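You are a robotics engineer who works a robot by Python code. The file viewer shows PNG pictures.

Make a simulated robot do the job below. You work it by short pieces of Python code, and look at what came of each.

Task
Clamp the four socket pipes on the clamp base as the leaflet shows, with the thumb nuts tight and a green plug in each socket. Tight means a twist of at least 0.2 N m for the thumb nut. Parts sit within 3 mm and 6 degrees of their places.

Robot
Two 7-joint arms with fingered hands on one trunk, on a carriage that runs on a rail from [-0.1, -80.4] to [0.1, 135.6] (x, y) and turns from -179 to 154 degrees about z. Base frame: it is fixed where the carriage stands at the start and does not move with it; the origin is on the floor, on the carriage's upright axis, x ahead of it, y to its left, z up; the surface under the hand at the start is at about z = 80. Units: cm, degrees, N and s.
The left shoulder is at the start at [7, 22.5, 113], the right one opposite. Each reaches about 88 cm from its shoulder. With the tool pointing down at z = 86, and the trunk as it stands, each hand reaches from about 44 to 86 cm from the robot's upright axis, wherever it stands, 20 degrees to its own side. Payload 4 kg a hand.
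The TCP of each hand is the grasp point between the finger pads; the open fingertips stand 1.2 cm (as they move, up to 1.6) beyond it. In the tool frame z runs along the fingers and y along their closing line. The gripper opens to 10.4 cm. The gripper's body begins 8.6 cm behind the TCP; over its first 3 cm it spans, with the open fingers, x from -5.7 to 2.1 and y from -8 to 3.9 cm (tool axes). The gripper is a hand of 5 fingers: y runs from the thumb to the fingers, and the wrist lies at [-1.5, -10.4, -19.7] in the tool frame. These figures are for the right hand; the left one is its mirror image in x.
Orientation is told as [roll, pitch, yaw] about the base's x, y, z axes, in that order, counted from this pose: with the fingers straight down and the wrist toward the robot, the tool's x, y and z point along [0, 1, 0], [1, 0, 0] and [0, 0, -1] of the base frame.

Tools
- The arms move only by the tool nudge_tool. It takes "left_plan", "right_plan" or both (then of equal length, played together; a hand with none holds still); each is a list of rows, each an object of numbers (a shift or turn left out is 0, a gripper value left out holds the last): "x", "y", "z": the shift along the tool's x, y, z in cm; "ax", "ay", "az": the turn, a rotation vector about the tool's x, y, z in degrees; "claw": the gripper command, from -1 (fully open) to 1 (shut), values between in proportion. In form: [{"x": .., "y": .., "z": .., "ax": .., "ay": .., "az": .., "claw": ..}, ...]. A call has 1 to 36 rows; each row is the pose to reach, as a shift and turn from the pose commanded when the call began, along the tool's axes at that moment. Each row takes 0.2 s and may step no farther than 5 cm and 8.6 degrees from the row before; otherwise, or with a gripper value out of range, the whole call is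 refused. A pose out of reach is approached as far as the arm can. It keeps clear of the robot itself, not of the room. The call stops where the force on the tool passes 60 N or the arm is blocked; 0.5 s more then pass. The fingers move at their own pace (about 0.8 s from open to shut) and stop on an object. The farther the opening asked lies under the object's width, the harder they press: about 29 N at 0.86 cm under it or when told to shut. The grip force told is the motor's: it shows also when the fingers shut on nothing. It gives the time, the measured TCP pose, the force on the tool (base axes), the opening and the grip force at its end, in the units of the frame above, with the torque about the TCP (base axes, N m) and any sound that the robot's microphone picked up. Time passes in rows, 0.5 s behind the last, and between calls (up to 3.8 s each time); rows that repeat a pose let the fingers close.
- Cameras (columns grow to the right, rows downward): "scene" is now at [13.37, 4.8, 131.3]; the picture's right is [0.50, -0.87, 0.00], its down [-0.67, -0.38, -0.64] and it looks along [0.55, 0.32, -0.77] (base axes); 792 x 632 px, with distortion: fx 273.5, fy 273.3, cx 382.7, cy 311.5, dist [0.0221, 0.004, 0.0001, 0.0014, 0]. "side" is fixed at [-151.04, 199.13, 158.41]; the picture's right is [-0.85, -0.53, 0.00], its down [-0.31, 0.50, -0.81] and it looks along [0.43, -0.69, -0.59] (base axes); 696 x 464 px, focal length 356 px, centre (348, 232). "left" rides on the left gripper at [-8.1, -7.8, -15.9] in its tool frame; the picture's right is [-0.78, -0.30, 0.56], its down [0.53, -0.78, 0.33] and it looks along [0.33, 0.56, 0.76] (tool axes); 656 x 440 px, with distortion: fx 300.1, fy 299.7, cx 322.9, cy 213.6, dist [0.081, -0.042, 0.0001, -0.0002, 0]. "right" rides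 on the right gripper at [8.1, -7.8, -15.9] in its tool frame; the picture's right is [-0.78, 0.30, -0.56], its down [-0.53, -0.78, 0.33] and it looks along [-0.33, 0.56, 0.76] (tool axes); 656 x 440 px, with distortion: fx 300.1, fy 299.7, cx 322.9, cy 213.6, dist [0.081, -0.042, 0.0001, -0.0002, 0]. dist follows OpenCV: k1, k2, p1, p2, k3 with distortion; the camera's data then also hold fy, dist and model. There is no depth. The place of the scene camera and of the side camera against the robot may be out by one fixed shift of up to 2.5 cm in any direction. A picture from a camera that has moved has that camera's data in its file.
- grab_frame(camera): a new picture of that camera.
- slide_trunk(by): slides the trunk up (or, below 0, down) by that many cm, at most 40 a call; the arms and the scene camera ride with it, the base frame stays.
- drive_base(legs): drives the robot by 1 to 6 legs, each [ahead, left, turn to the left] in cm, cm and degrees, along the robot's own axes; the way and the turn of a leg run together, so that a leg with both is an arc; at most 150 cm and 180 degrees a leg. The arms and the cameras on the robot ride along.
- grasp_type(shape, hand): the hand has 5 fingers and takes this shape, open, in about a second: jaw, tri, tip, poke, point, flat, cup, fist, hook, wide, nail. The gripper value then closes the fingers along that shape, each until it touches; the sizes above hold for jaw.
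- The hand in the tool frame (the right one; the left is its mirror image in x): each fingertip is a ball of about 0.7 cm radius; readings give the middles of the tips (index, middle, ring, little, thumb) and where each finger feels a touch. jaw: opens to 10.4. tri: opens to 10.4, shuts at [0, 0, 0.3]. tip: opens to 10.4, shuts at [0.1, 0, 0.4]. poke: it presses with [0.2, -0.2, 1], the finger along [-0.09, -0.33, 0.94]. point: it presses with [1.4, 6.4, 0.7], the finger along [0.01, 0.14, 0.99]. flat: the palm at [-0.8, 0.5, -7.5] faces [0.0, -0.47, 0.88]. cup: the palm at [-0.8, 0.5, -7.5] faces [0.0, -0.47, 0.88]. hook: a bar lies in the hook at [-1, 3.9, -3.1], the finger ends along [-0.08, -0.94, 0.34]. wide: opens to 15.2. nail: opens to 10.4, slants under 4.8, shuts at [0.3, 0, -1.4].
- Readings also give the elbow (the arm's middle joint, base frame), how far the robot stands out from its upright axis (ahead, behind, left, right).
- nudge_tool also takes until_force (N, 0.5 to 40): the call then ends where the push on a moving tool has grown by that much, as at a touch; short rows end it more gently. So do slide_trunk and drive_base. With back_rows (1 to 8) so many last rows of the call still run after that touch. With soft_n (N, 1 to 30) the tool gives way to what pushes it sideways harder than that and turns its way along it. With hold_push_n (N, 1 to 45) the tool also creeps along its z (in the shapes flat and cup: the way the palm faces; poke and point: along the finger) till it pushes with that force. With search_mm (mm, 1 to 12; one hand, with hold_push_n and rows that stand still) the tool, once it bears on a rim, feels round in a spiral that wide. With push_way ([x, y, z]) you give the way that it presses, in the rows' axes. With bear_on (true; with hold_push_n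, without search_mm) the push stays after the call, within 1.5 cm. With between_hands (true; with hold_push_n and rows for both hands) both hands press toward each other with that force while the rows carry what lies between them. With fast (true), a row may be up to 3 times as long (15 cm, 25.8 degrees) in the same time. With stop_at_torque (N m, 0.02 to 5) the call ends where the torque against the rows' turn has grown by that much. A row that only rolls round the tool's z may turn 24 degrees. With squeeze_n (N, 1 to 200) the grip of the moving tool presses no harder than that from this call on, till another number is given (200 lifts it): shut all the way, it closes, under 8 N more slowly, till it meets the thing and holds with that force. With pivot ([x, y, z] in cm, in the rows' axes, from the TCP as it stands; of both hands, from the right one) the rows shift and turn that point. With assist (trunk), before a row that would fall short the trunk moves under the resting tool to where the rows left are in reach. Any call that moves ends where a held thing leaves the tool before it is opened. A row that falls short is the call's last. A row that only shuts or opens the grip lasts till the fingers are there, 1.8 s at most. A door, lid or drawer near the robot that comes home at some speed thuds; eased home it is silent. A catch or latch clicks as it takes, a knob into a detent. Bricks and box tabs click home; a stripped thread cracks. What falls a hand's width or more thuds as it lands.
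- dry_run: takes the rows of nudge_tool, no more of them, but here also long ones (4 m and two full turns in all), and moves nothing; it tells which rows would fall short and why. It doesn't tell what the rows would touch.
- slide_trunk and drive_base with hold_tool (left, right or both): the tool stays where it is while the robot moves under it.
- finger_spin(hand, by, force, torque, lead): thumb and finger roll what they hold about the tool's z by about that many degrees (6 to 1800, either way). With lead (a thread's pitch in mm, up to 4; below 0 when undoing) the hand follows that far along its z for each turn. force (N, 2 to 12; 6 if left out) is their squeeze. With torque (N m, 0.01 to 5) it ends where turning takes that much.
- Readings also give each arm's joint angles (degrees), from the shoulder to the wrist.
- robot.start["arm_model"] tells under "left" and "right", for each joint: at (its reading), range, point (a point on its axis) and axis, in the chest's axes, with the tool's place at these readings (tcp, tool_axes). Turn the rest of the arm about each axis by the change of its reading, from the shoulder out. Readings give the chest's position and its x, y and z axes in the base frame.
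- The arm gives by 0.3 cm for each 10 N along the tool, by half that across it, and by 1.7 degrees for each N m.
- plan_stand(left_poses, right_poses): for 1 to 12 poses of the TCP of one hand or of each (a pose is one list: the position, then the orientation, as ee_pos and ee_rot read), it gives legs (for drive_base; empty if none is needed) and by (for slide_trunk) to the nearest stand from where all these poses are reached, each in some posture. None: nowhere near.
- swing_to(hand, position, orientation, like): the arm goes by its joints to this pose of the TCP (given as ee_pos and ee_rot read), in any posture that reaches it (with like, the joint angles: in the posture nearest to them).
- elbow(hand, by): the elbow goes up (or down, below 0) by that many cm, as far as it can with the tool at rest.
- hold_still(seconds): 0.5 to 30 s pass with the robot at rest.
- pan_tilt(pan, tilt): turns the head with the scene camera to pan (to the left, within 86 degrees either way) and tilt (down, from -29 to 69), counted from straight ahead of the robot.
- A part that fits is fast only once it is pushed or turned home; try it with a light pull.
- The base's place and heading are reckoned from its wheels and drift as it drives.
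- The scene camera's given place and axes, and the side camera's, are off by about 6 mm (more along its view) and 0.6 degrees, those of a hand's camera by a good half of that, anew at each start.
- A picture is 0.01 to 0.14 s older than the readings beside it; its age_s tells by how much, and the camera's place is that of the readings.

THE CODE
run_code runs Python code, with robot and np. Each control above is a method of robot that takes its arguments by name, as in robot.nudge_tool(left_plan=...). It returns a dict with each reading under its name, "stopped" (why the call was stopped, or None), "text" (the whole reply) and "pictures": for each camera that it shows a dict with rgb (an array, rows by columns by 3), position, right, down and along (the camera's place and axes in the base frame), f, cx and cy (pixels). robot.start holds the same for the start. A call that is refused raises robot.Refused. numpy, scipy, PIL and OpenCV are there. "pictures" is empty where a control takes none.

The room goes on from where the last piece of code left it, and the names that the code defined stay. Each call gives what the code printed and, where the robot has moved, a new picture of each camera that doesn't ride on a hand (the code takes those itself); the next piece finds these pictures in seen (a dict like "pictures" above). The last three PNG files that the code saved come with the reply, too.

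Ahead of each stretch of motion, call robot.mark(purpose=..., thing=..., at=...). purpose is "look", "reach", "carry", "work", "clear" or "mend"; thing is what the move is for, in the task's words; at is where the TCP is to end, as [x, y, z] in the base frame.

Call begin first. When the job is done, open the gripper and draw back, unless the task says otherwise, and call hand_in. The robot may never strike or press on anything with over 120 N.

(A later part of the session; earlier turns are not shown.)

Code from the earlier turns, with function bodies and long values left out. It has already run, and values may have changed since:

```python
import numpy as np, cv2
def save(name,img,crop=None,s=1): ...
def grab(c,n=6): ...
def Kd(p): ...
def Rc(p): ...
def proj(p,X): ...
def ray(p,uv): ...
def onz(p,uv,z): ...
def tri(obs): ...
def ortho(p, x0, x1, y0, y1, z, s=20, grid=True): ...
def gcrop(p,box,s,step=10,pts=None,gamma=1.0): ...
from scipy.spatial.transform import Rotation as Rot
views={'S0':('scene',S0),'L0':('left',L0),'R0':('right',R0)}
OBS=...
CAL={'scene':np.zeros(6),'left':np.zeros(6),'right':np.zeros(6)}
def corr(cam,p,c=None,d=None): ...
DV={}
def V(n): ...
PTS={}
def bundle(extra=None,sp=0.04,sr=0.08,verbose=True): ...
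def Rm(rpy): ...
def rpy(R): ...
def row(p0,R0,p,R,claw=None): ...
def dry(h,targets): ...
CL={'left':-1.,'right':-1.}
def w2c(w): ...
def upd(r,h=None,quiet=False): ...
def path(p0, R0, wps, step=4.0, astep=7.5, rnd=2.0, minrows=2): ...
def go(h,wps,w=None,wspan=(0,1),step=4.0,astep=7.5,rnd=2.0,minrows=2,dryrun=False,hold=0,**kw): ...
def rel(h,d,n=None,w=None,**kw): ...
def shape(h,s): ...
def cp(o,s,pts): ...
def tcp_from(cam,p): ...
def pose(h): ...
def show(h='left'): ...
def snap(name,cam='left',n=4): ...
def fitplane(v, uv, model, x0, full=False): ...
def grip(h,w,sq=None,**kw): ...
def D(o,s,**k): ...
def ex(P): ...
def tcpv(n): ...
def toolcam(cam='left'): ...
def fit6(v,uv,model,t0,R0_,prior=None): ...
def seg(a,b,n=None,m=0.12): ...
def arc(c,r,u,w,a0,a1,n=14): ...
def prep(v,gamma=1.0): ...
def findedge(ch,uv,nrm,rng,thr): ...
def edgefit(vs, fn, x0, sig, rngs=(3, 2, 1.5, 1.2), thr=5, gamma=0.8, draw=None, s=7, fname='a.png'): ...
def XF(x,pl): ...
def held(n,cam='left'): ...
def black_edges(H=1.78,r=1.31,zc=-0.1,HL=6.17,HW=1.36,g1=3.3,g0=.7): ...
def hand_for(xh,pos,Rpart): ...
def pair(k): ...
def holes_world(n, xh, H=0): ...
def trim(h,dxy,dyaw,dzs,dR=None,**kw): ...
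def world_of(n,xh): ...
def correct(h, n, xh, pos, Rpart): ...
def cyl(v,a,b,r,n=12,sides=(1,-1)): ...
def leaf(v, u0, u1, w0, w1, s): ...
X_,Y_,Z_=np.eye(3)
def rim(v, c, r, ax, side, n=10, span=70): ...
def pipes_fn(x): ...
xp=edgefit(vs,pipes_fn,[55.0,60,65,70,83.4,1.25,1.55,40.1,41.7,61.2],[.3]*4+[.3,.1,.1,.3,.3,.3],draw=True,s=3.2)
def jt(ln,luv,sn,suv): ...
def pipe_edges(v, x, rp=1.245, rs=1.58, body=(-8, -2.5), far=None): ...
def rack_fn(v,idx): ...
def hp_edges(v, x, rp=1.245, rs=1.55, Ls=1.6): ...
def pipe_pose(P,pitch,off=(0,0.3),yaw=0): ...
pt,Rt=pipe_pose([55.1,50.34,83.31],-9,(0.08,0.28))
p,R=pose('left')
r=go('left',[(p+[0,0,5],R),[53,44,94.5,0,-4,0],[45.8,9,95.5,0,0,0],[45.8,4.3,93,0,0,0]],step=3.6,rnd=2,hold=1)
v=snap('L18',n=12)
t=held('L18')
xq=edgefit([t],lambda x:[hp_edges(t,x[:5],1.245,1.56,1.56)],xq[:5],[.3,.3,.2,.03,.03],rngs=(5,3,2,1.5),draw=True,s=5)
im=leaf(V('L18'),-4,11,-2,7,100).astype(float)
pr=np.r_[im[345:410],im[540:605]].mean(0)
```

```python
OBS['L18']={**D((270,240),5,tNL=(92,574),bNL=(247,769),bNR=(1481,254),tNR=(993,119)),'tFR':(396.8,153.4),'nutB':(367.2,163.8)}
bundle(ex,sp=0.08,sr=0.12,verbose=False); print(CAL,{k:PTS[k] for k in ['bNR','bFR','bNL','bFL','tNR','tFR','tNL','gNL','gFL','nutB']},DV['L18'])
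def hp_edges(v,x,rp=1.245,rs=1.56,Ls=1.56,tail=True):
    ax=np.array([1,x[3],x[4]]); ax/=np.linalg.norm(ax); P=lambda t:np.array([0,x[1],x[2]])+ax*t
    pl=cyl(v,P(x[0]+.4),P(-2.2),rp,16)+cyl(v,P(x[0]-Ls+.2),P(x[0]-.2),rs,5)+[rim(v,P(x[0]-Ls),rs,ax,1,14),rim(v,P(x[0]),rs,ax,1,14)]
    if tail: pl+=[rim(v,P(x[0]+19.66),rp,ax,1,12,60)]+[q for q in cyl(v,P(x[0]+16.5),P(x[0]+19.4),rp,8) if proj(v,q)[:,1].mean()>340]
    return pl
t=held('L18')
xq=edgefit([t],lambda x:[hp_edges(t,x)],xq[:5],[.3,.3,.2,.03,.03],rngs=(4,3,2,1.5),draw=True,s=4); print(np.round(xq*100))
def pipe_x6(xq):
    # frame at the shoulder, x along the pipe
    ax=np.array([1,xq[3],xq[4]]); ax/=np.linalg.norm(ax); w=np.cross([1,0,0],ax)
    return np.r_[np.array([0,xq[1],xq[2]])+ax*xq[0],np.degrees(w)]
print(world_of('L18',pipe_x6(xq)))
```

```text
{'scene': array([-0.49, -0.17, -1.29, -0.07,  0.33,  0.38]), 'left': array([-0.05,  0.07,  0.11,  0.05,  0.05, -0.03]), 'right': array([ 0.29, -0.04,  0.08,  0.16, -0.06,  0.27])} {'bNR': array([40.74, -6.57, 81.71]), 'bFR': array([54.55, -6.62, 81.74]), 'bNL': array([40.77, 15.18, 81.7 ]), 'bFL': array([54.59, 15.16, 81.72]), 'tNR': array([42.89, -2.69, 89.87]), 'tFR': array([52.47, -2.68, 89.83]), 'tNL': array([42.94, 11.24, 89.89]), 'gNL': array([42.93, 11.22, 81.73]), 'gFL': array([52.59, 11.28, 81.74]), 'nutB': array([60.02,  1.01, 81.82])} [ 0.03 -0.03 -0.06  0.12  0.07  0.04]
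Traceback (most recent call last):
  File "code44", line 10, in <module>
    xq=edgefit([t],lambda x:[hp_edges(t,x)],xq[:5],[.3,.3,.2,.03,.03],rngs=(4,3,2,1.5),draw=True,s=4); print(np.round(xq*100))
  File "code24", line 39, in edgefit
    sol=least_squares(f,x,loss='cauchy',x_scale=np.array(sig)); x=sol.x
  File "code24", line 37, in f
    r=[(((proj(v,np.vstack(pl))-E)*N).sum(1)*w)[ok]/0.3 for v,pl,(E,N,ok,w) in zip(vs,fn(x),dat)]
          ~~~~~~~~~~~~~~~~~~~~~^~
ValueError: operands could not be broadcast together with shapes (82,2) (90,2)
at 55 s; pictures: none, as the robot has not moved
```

```python
def hp_edges(v,x,rp=1.245,rs=1.56,Ls=1.56,tail=True):
    ax=np.array([1,x[3],x[4]]); ax/=np.linalg.norm(ax); P=lambda t:np.array([0,x[1],x[2]])+ax*t
    pl=cyl(v,P(x[0]+.4),P(-2.2),rp,16)+cyl(v,P(x[0]-Ls+.2),P(x[0]-.2),rs,5)+[rim(v,P(x[0]-Ls),rs,ax,1,14),rim(v,P(x[0]),rs,ax,1,14)]
    if tail: pl+=[rim(v,P(x[0]+19.66),rp,ax,1,12,60)]+[max(cyl(v,P(x[0]+16.),P(x[0]+19.4),rp,8),key=lambda q:proj(v,q)[:,1].mean())]
    return pl
xq=edgefit([t],lambda x:[hp_edges(t,x)],xq[:5],[.3,.3,.2,.03,.03],rngs=(4,3,2,1.5),draw=True,s=4); print(np.round(xq*100))
def pipe_x6(xq):
    ax=np.array([1,xq[3],xq[4]]); ax/=np.linalg.norm(ax); w=np.cross([1,0,0],ax)
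    return np.r_[np.array([0,xq[1],xq[2]])+ax*xq[0],np.degrees(w)]
print(world_of('L18',pipe_x6(xq)))
```

```text
fit [-8.58 -0.11  0.38 -0.    0.01] sd [0.01 0.01 0.02 0.   0.  ] n 78 med px 0.14
[-858.  -11.   38.   -0.    1.]
(array([45.51, -4.19, 92.69]), array([[-0.  ,  1.  ,  0.01],
       [ 1.  ,  0.  , -0.01],
       [-0.01,  0.01, -1.  ]]))
at 55 s; pictures: a.png
```

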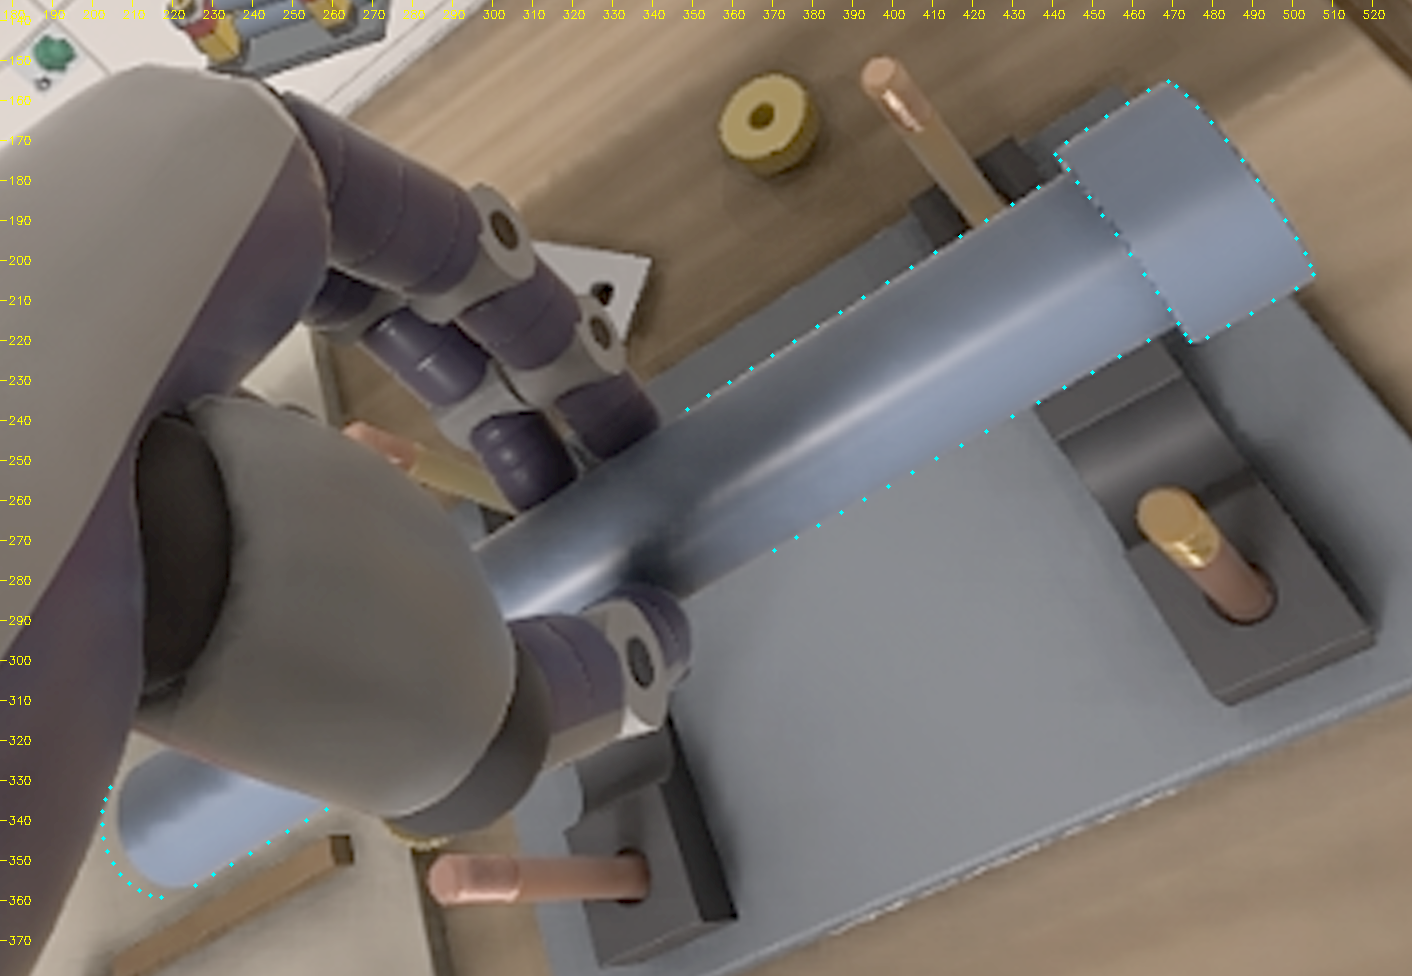

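```python
def hp_edges(v,x,rp=1.245,rs=1.56,Ls=1.56,tail=True):
    ax=np.array([1,x[3],x[4]]); ax/=np.linalg.norm(ax); P=lambda t:np.array([0,x[1],x[2]])+ax*t
    pl=cyl(v,P(x[0]+.4),P(-2.2),rp,16)+cyl(v,P(x[0]-Ls+.2),P(x[0]-.2),rs,5)+[rim(v,P(x[0]-Ls),rs,ax,1,14),rim(v,P(x[0]),rs,ax,1,14)]
    if tail: pl+=[rim(v,P(x[0]+19.45),rp,ax,1,12,60)]+[max(cyl(v,P(x[0]+16.),P(x[0]+19.2),rp,8),key=lambda q:proj(v,q)[:,1].mean())]
    return pl
xq=edgefit([t],lambda x:[hp_edges(t,x)],[-8.55,-.1,.35,0,0],[.3,.3,.2,.03,.03],rngs=(4,3,2,1.5)); print(np.round(xq*100))
def pipe_target(n,xq,P,pitch=None):
    # hand pose that lays the pipe along +y with its shoulder at P
    x6=pipe_x6(xq); pw,Rw=world_of(n,x6); p,R=tcpv(n); ax=Rw[:,0]
    w=np.cross(ax,[0.002,1,0]); dR=Rot.from_rotvec(w).as_matrix()
    if pitch is not None: dR=Rot.from_euler('y',pitch-rpy(dR@R)[1],degrees=True).as_matrix()@dR
    return np.array(P)+dR@(p-pw),dR@R
BX=47.71
pt,Rt=pipe_target('L18',xq,[BX-2,-4.32,84.2],0); print(pt,rpy(Rt))
r=go('left',[(pt+[0,0,6],Rt),(pt,Rt)],step=1.3,rnd=.7,hold=1)
v=snap('L19',n=6); t=held('L19'); show()
xq=edgefit([t],lambda x:[hp_edges(t,x)],xq,[.3,.3,.2,.03,.03],rngs=(4,3,2,1.5)); print(world_of('L19',pipe_x6(xq)))
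save('a.png',gcrop(v,(370,90,590,300),6,gamma=0.6,pts=proj(v,[PTS[k] for k in ['tNR','tFR','bNR','bFR']])))
```

```text
fit [-8.57 -0.14  0.31 -0.   -0.  ] sd [0.01 0.01 0.02 0.   0.  ] n 77 med px 0.15
[-857.  -14.   31.   -0.   -0.]
[45.87  4.24 84.56] [-0.12 -0.   -0.37]
t 57.5 stop: None | pos [46.1, 4.11, 84.32] rot [-0.1, 0.1, -0.5] F [-0.4, 0.2, -0.3] T [0.0, 0.02, -0.03] w 1.83 grip 12.2
settled [45.99  4.15 84.46] [-0.19  0.19 -0.43]
fit [-8.59 -0.08  0.47  0.   -0.03] sd [0.01 0.01 0.02 0.   0.  ] n 84 med px 0.10
(array([45.81, -4.44, 83.78]), array([[ 0.01,  1.  , -0.  ],
       [ 1.  , -0.01,  0.02],
       [ 0.02, -0.  , -1.  ]]))
at 58 s; pictures: scene, side, a.png
```

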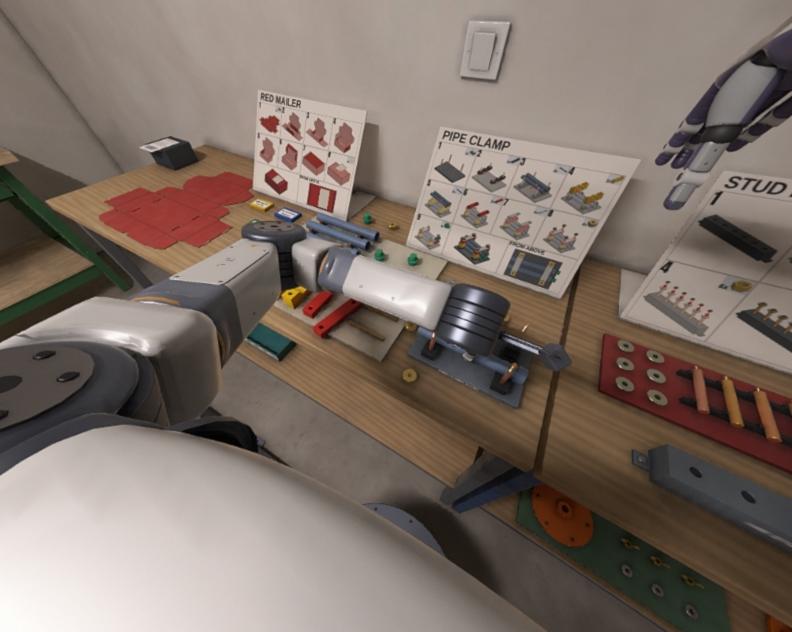

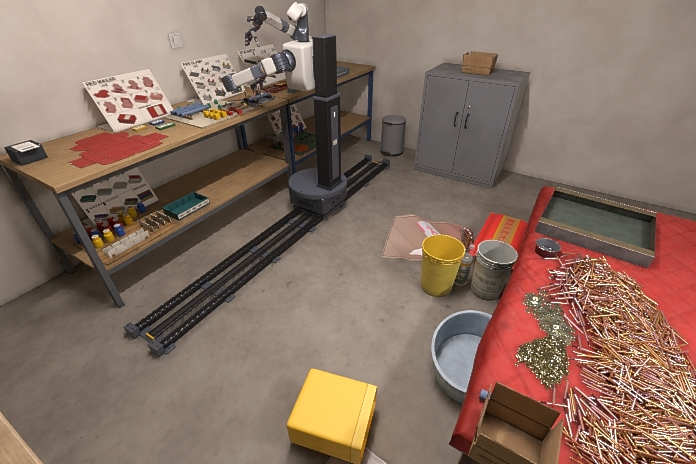

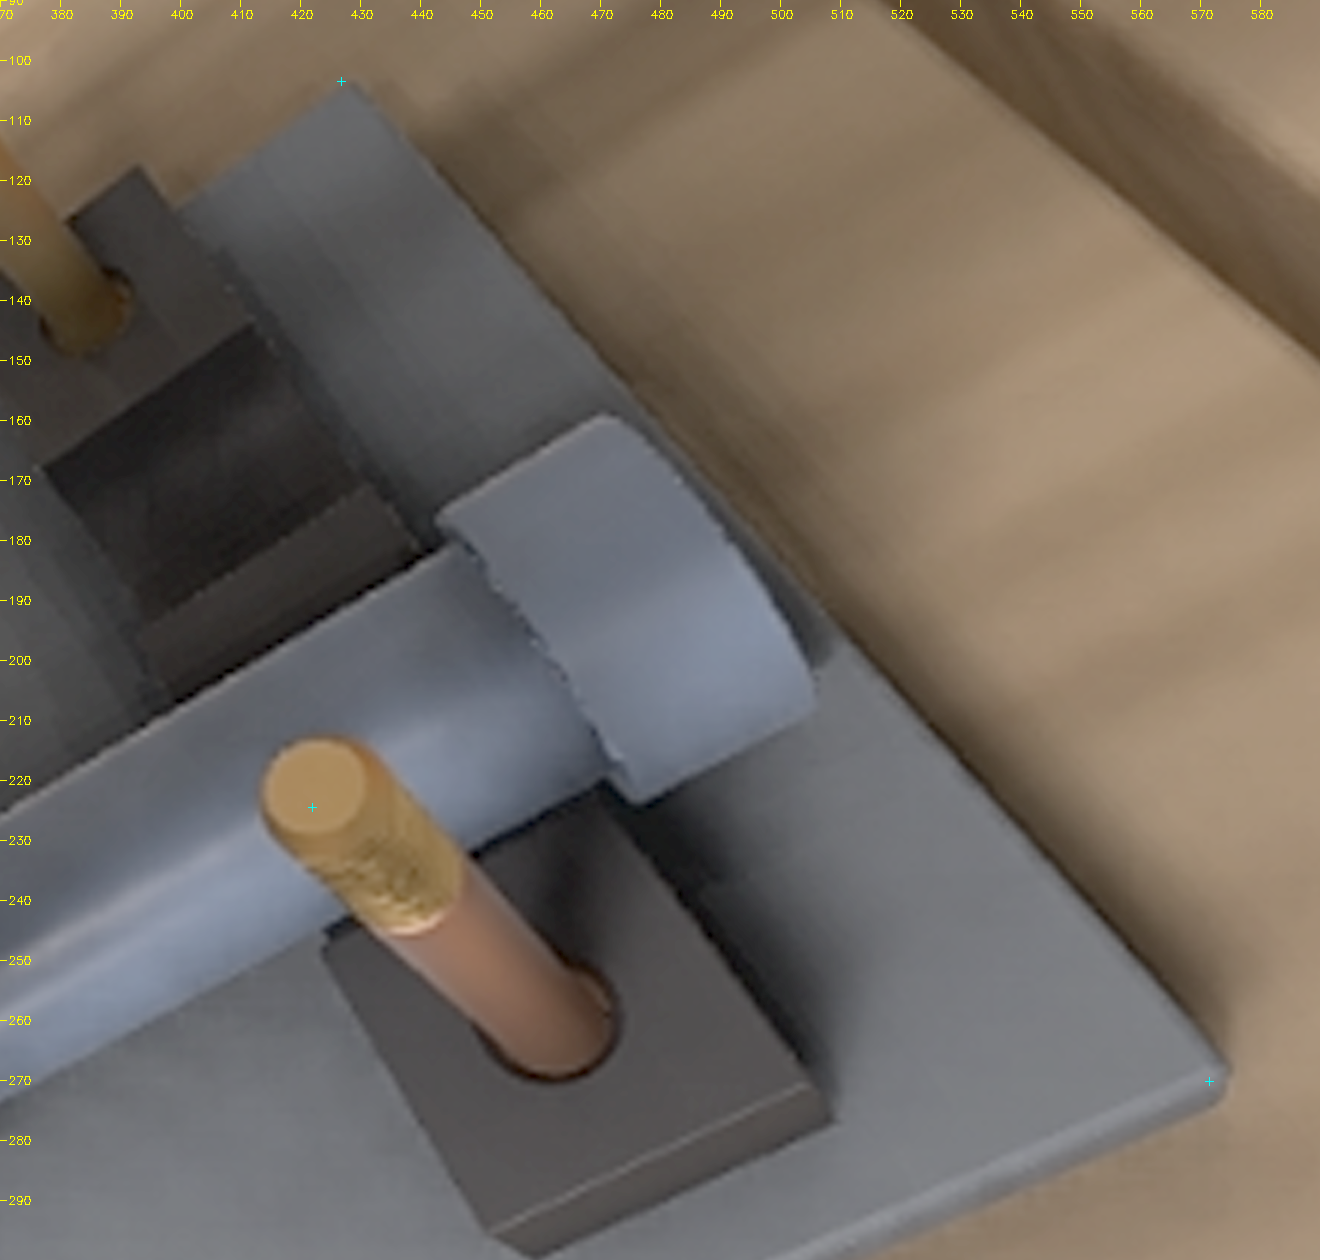

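```python
print(onz(v,cp((370,90),6,[(808,1083),(592,795),(368,487),(139,165),(492,1233),(322,935),(35,468)]),83.47))
def studfit(v,k,z0=85,z1=88,x0=None):
    P=PTS['t'+k] if 't'+k in PTS else PTS['g'+k]
    return edgefit([v],lambda x:[cyl(v,(x[0],x[1],z0),(x[0],x[1],z1),x[2],14)],[P[0],P[1],.4],[.15,.15,.02],rngs=(4,3,2))
studfit(v,'NR',84.2,87.5)
print(onz(v,cp((370,90),6,[(317,785)]),89.9),onz(v,cp((370,90),6,[(317,785)]),90.1),onz(v,cp((370,90),6,[(545,1015)]),83.47))
print(r.get('left_touch'))
```

```text
[[41.62 -4.16 83.47]
 [44.51 -4.15 83.47]
 [48.45 -4.16 83.47]
 [53.87 -4.18 83.47]
 [41.61 -1.46 83.47]
 [44.59 -1.52 83.47]
 [51.1  -1.41 83.47]]
fit [42.9  -2.78  0.4 ] sd [0.13 0.03 0.01] n 28 med px 0.03
[[42.98 -2.79 89.9 ]] [[42.89 -2.8  90.1 ]] [[43.01 -2.79 83.47]]
[[-0.84, 1.13, 0.48], [0.89, 1.08, 0.58], None, None, [0.15, -1.17, 0.4]]
at 58 s; pictures: none, as the robot has not moved
```

```python
r=trim('left',[-.12,.08],0.2,[-.15,-.3,-.45,-.6,-.75],until_force=3)
v=snap('L20'); t=held('L20')
xq=edgefit([t],lambda x:[hp_edges(t,x)],xq,[.3,.3,.2,.03,.03],rngs=(4,3,2,1.5)); print(world_of('L20',pipe_x6(xq))); studfit(v,'NR',84.2,87.5)
save('a.png',gcrop(v,(370,90,590,300),4,gamma=0.6))
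```

```text
t 59.1 stop: stopped in row 5 (left hand): the force on the tool changed by as much as was asked; the commanded pose now lies on the row's line, as far along as the tool got | pos [45.85, 4.29, 84.03] rot [-0.2, 0.0, -0.5] F [-0.1, -0.6, 1.7] T [-0.01, -0.01, 0.05] w 1.81 grip 11.8
fit [-8.59 -0.07  0.48 -0.    0.  ] sd [0.   0.01 0.02 0.   0.  ] n 87 med px 0.13
(array([45.72, -4.4 , 83.54]), array([[ 0.,  1., -0.],
       [ 1., -0., -0.],
       [-0., -0., -1.]]))
fit [42.89 -2.8   0.4 ] sd [0.13 0.02 0.01] n 28 med px 0.04
at 59 s; pictures: scene, side, a.png
```

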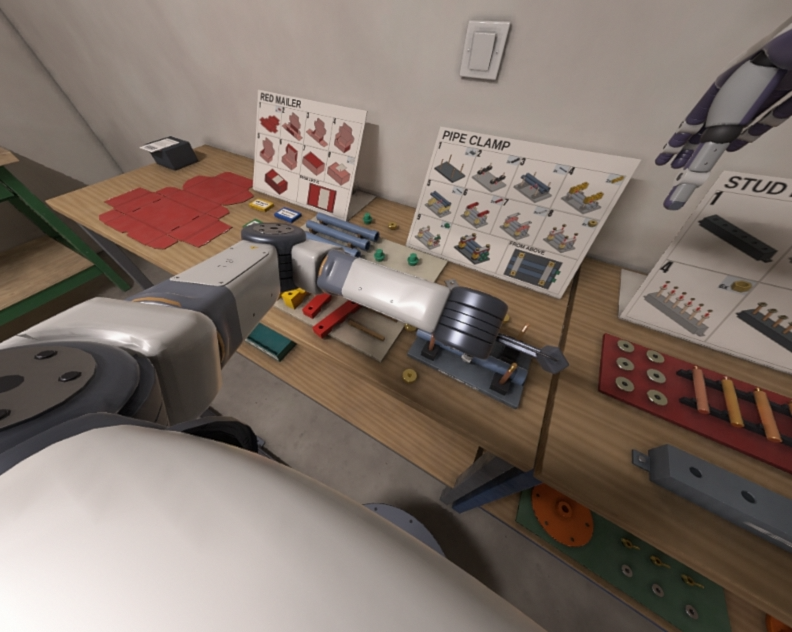

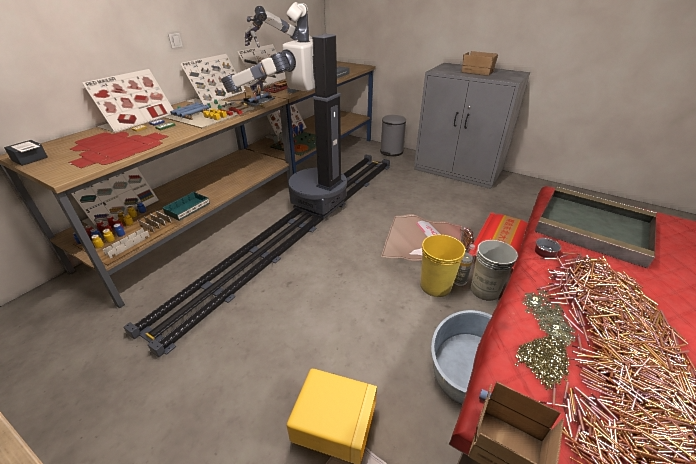

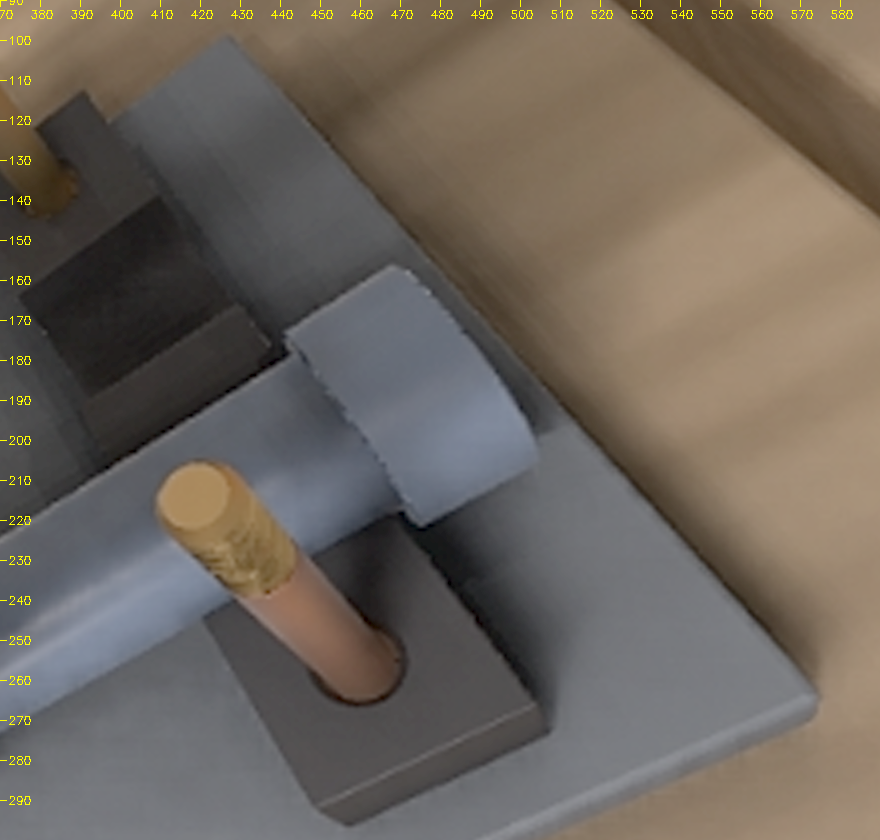

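```python
def release(h,ws,dzs,dxy=(0,0)):
    p,R=pose(h); n=len(dzs)
    rows=[row(p,R,p+[dxy[0]*min(1,(i+1)/2),dxy[1]*min(1,(i+1)/2),dz],R,w2c(ws[min(i,len(ws)-1)])) for i,dz in enumerate(dzs)]
    r=upd(robot.nudge_tool(**{h+'_plan':rows}),h); CL[h]=w2c(ws[-1]); return r
robot.mark(purpose='clear',thing='socket pipe',at=[45.85,4.3,92])
r=release('left',[3.0,3.4],[0,0,0.4,1.5,3.5,6])
v=snap('L21')
def wp_edges(v,x,L=6):
    X,ys,z=x; return cyl(v,(X,ys+.4,z),(X,ys+L,z),1.245,14)+cyl(v,(X,ys-1.36,z),(X,ys-.2,z),1.56,5)+[rim(v,np.array([X,ys-1.56,z]),1.56,Y_,1,14),rim(v,np.array([X,ys,z]),1.56,Y_,1,14)]
edgefit([v],lambda x:[wp_edges(v,x)],[45.72,-4.35,83.54],[.2,.3,.1],rngs=(4,3,2)); studfit(v,'NR',84.2,87.5)
def to_rack(i):
    pt,Rt=pipe_pose([xp[i],50.3,83.3],-17,(0.05,0.25))
    robot.mark(purpose='reach',thing='socket pipe',at=list(map(float,pt)))
    p,R=pose('left')
    r=go('left',[(np.array([p[0]+.5,p[1]+1,95.5]),R),(np.array([pt[0]-2,pt[1]-8,94]),Rt),(pt+[0,0,6.5],Rt),(pt+[0,0,3.6],Rt)],w=3.3,rnd=2,hold=1)
    v=snap('Lr%d'%i); show()
    x=edgefit([v],lambda x:[wp_edges(v,x)],[xp[i],41.65,83.3],[.3,.3,.05],rngs=(5,3,2),draw=True,s=5)
    return x
xr=to_rack(1)
```

```text
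t 61.6 stop: None | pos [45.93, 4.25, 90.12] rot [0.2, 0.2, -0.3] F [0.2, -0.1, 0.5] T [0.01, 0.01, -0.03] w 3.34 grip 0.3
fit [45.83 -4.32 83.5 ] sd [0.02 0.01 0.07] n 64 med px 0.15
fit [42.9  -2.72  0.4 ] sd [0.13 0.03 0.01] n 28 med px 0.08
t 65.1 stop: None | pos [59.7, 50.61, 86.63] rot [-0.2, -16.9, 0.2] F [-0.2, -0.3, 0.4] T [0.01, 0.01, -0.05] w 3.34 grip 0.2
settled [59.72 50.5  86.6 ] [ -0.17 -16.87   0.15]
fit [59.82 41.62 83.42] sd [0.04 0.01 0.06] n 61 med px 0.21
at 65 s; pictures: scene, side, a.png
```

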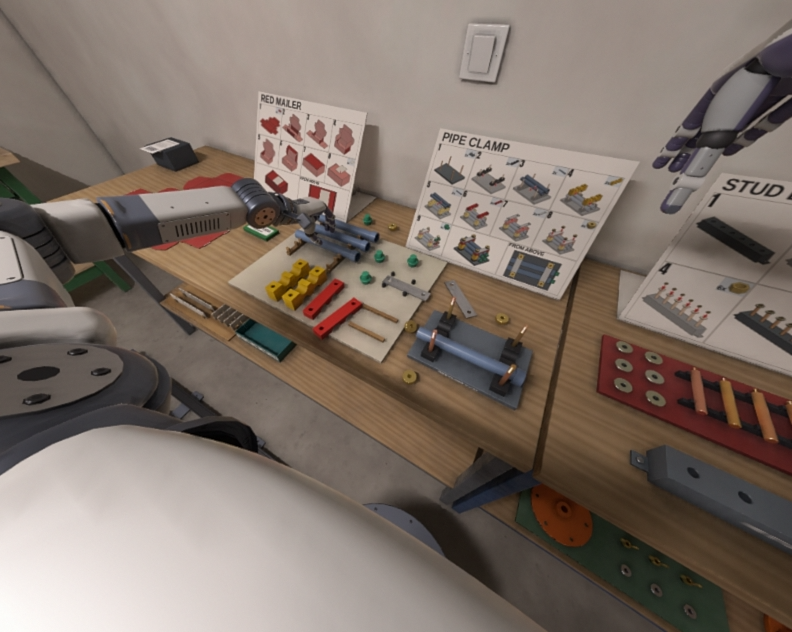

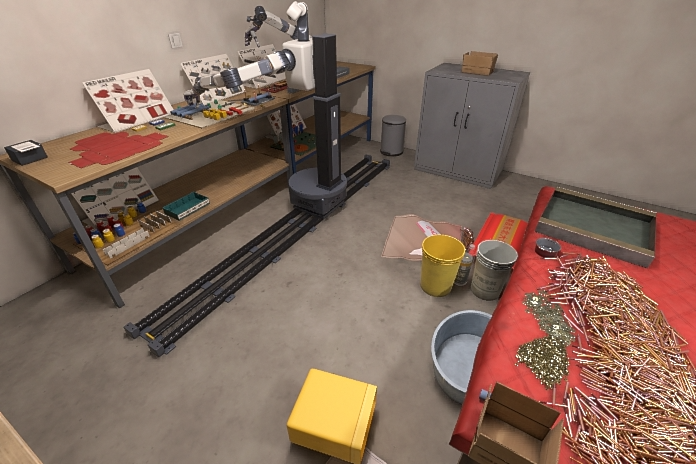

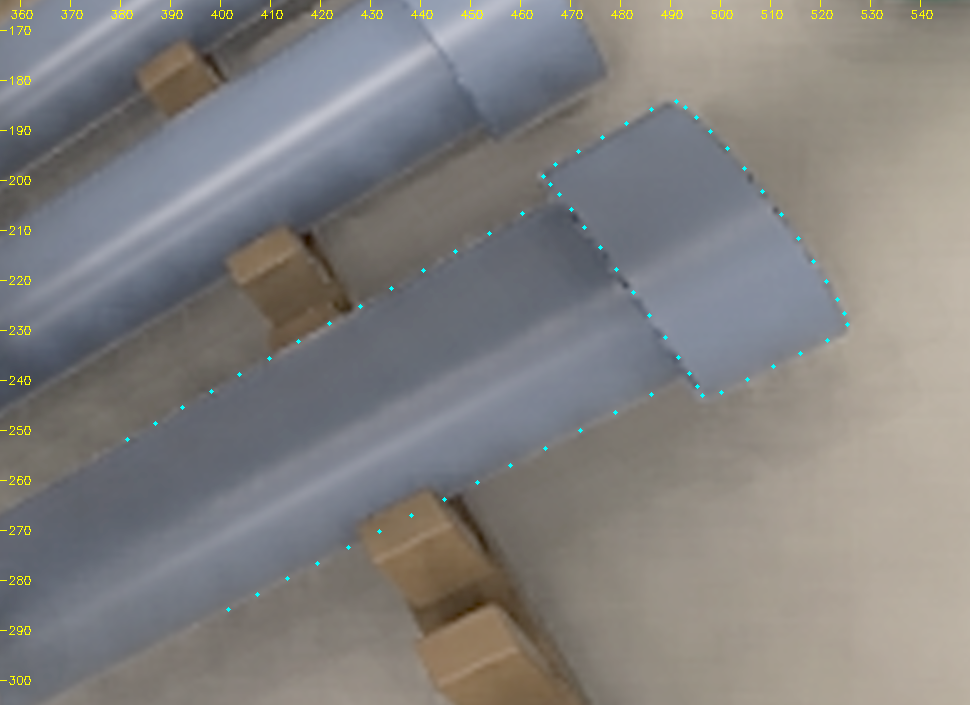

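```python
def take_pipe(xr):
    global xq
    pt,Rt=pipe_pose([xr[0]+.04,50.3,xr[2]-.05],-17,(0.05,0.22))
    r=go('left',[(pt+[0,0,2.6],Rt),(pt,Rt)],step=0.8,rnd=0.3,until_force=6); print(r.get('left_touch'))
    p,R=pose('left')
    if p[2]-pt[2]>0.3: print('short',p,pt); return False
    r=grip('left',0,12)
    v=snap('Lg'); t=held('Lg')
    xq=edgefit([t],lambda x:[hp_edges(t,x)],[xr[1]-p[1],-.1,.25,0,0],[.3,.3,.2,.02,.02],rngs=(5,3,2,1.5),draw=True,s=3)
    return True
ok=take_pipe(xr)
```

```text
t 66.8 stop: None | pos [59.6, 50.17, 83.53] rot [0.2, -17.3, 0.1] F [-0.2, -0.1, 0.2] T [0.01, -0.01, 0.01] w 3.34 grip 0.1
None
t 67.9 stop: None | pos [59.61, 50.19, 83.55] rot [0.2, -17.3, 0.1] F [0.3, -0.5, -0.1] T [0.02, 0.04, 0.03] w 2.06 grip 12.1
[[-0.83, 1.7, 0.39], [0.89, 1.73, 0.38], [2.49, -0.7, -5.74], [3.62, -0.82, -6.28], [-0.04, -1.79, 0.35]] [[-0.85, 1.22, 0.48], [0.91, 1.11, 0.48], None, None, [0.04, -1.32, 0.29]]
fit [-8.51 -0.01  0.24  0.   -0.  ] sd [0.   0.01 0.03 0.   0.  ] n 83 med px 0.20
at 68 s; pictures: scene, side, a.png
```

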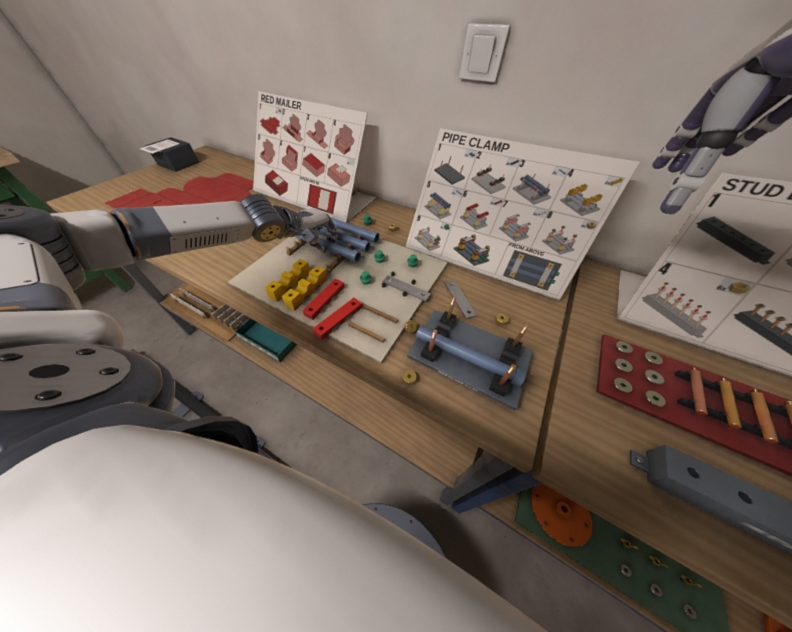

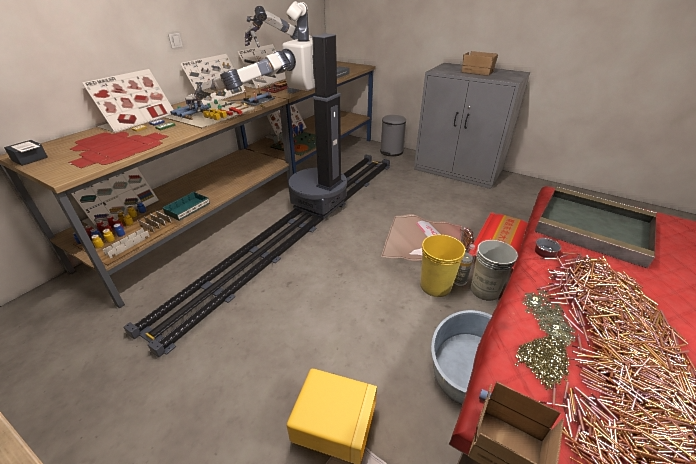

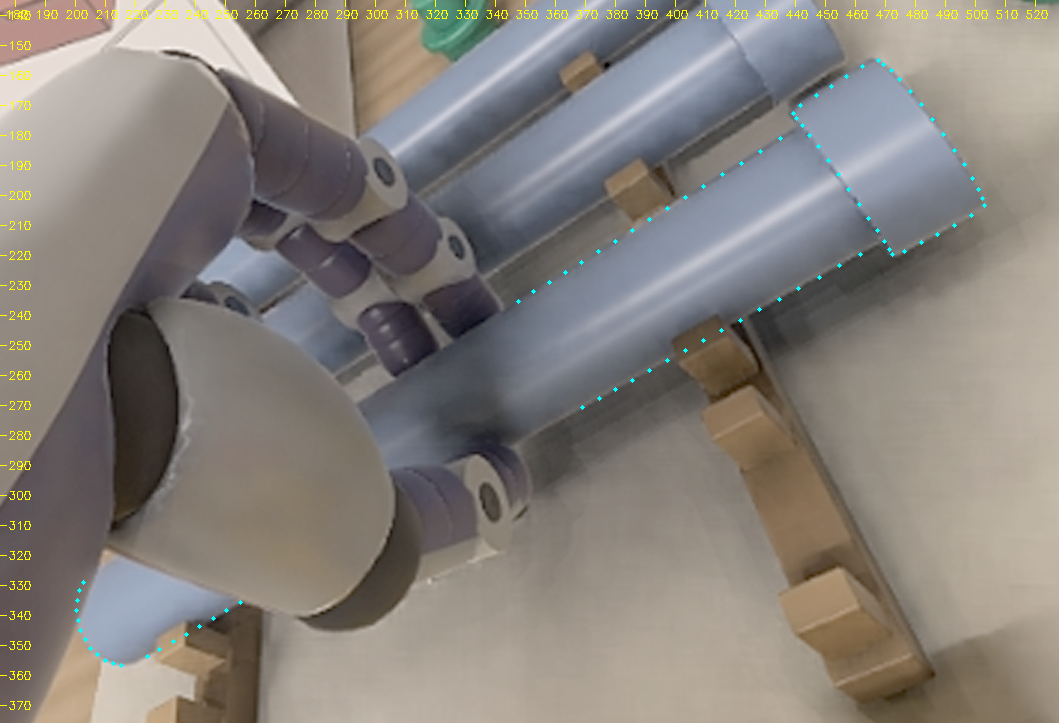

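```python
def carry_pipe(X,Z,pitch,above=1.2,dryrun=False):
    global xq
    pt,Rt=pipe_target('Lg',xq,[X,-4.33,Z+above],pitch); print(pt,rpy(Rt))
    robot.mark(purpose='carry',thing='socket pipe',at=list(map(float,pt-[0,0,above])))
    p,R=pose('left'); top=max(94.5,pt[2]+5)
    w=[(p+[0,0,5],R),(np.array([p[0]-2,p[1]-7,top]),R),(np.array([pt[0],pt[1]+5,top]),Rt),(np.array([pt[0],pt[1],top-2]),Rt)]
    if dryrun: return go('left',w+[(pt,Rt)],step=3.6,dryrun=True)
    r=go('left',w,step=3.6,rnd=2)
    v=snap('Lc'); t=held('Lc')
    xq=edgefit([t],lambda x:[hp_edges(t,x)],xq,[.3,.3,.2,.03,.03],rngs=(5,3,2,1.5))
    if r['stopped']: return
    pt,Rt=pipe_target('Lc',xq,[X,-4.33,Z+above],pitch)
    r=go('left',[(pt+[0,0,3],Rt),(pt,Rt)],step=1.3,rnd=.7,hold=1)
    return check_pipe()
def check_pipe(z0=84.2,z1=87.5):
    global xq
    v=snap('Lp',n=6); t=held('Lp')
    xq=edgefit([t],lambda x:[hp_edges(t,x)],xq,[.3,.3,.2,.03,.03],rngs=(4,3,2,1.5)); pw,Rw=world_of('Lp',pipe_x6(xq))
    s=studfit(v,'NR',z0,z1); print('shoulder',pw,'axis',np.round(Rw[:,0],3)*100,'from stud %.2f'%(s[1]-pw[1]))
    save('a.png',gcrop(v,(300,90,620,380),4,gamma=0.6))
    return pw,Rw,s
_=carry_pipe(49.77,83.54,13,dryrun=True)
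```

```text
[49.85  4.18 84.97] [-0.3  13.    0.07]
19 rows every row is in reach
left fingertips at the last pose, as now bent (base frame): [[51.5, 3.4, 84.3], [51.5, 5.2, 84.3], [50.5, 6.9, 90.7], [50.5, 8.0, 91.3], [48.1, 4.3, 85.2]]
at 68 s; pictures: scene, side
```

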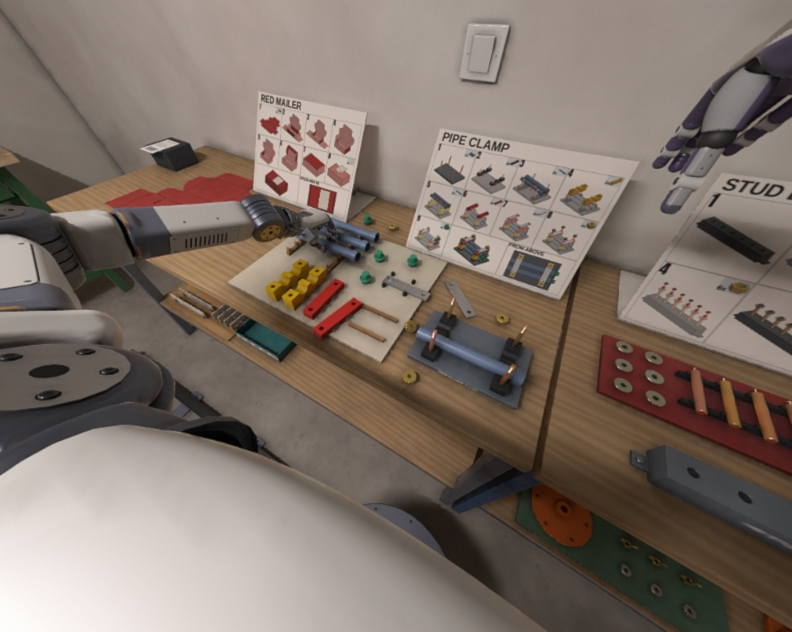

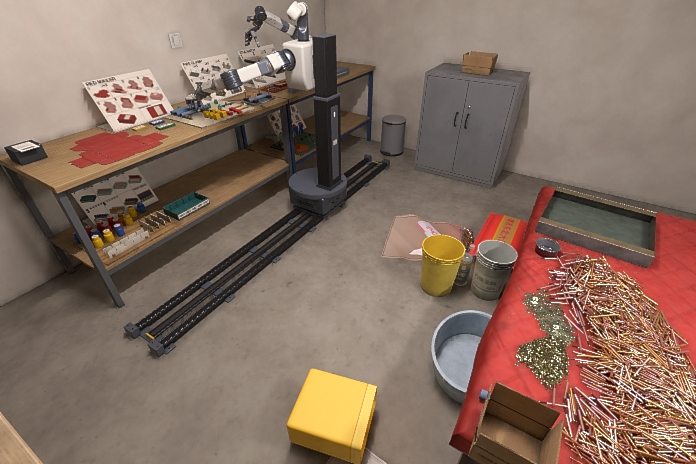

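```python
res=carry_pipe(49.77,83.54,13)
```

```text
[49.85  4.18 84.97] [-0.3  13.    0.07]
t 71.7 stop: None | pos [49.9, 4.24, 92.67] rot [-0.3, 13.2, 0.0] F [-0.2, 0.3, -0.2] T [0.03, 0.03, 0.04] w 1.93 grip 12.2
fit [-8.55 -0.01  0.28  0.   -0.02] sd [0.01 0.01 0.03 0.   0.  ] n 85 med px 0.21
t 73.8 stop: None | pos [49.8, 4.32, 84.8] rot [-0.9, 12.9, -0.1] F [0.4, -0.1, -0.3] T [-0.02, -0.04, 0.02] w 1.93 grip 12.1
fit [-8.55 -0.05  0.14  0.01 -0.  ] sd [0.   0.01 0.02 0.   0.  ] n 86 med px 0.10
fit [42.88 -2.69  0.4 ] sd [0.1  0.03 0.01] n 25 med px 0.28
shoulder [49.65 -4.32 84.78] axis [  0.9 100.   -1.4] from stud 1.63
at 74 s; pictures: scene, side, a.png
```

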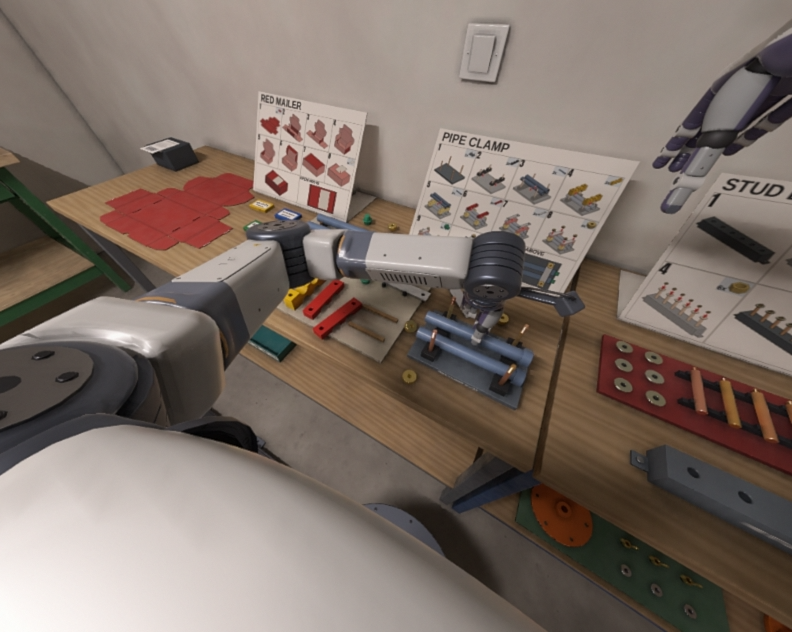

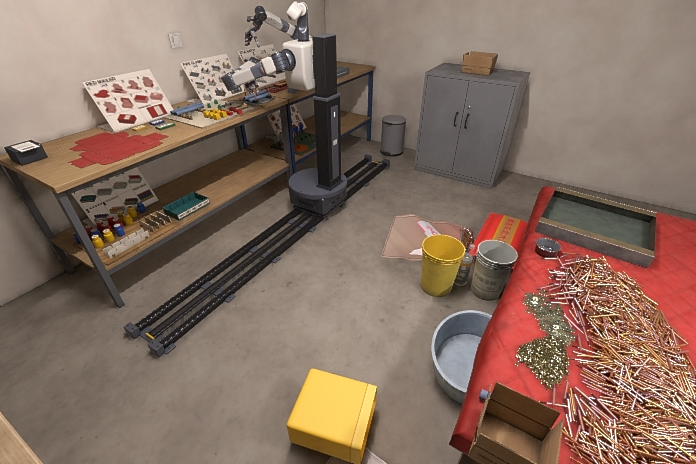

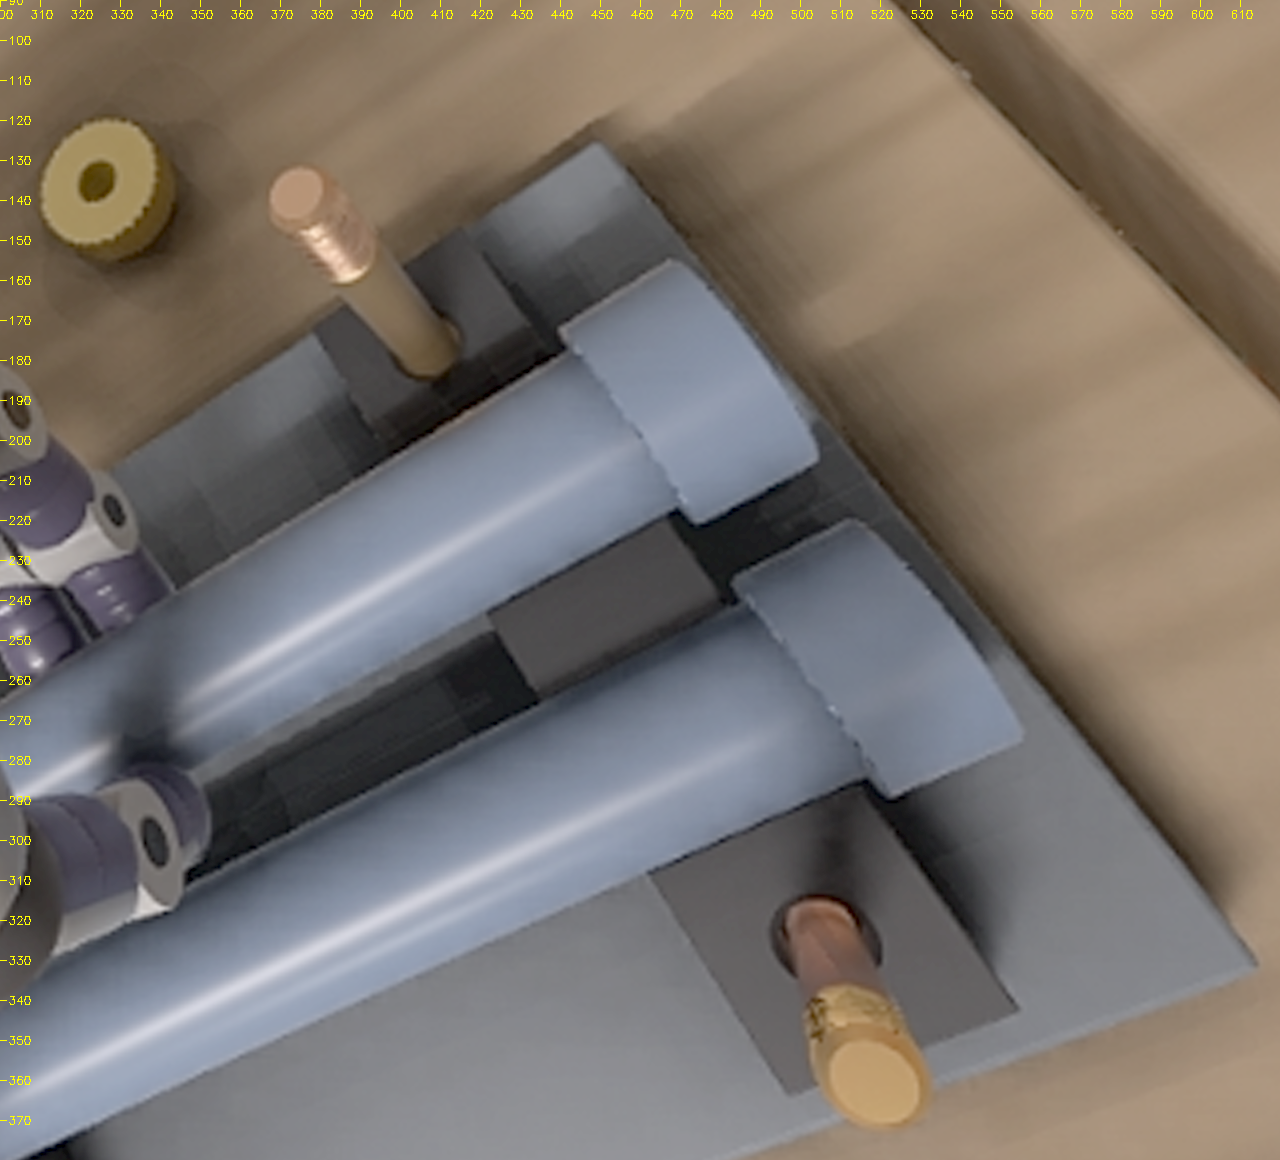

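```python
views['L22']=views['Lp']
OBS['L22']=D((300,90),4,tNR=(874,1084),tFR=(296,193),nutB=(97,181),bFR=(597,142),bNR=(1258,964))
r=trim('left',[.05,.03],0.3,[-.2,-.5,-.8,-1.05,-1.25,-1.4],until_force=3); print(r.get('left_touch'))
res=check_pipe()
```

```text
t 75.8 stop: stopped in row 6 (left hand): the force on the tool changed by as much as was asked; the commanded pose now lies on the row's line, as far along as the tool got | pos [49.86, 4.28, 83.53] rot [-1.0, 12.8, 0.4] F [-0.1, -0.3, 1.0] T [0.0, 0.0, 0.0] w 1.93 grip 12.3
[[-0.9, 1.14, 0.3], [0.81, 1.13, 0.28], None, None, [-0.17, -1.31, 0.29]]
fit [-8.56 -0.04  0.15  0.01 -0.01] sd [0.01 0.01 0.03 0.   0.  ] n 85 med px 0.15
fit [42.81 -2.67  0.38] sd [0.19 0.04 0.02] n 17 med px 1.22
shoulder [49.67 -4.16 83.57] axis [  0.1 100.   -0.4] from stud 1.49
at 76 s; pictures: scene, side, a.png
```

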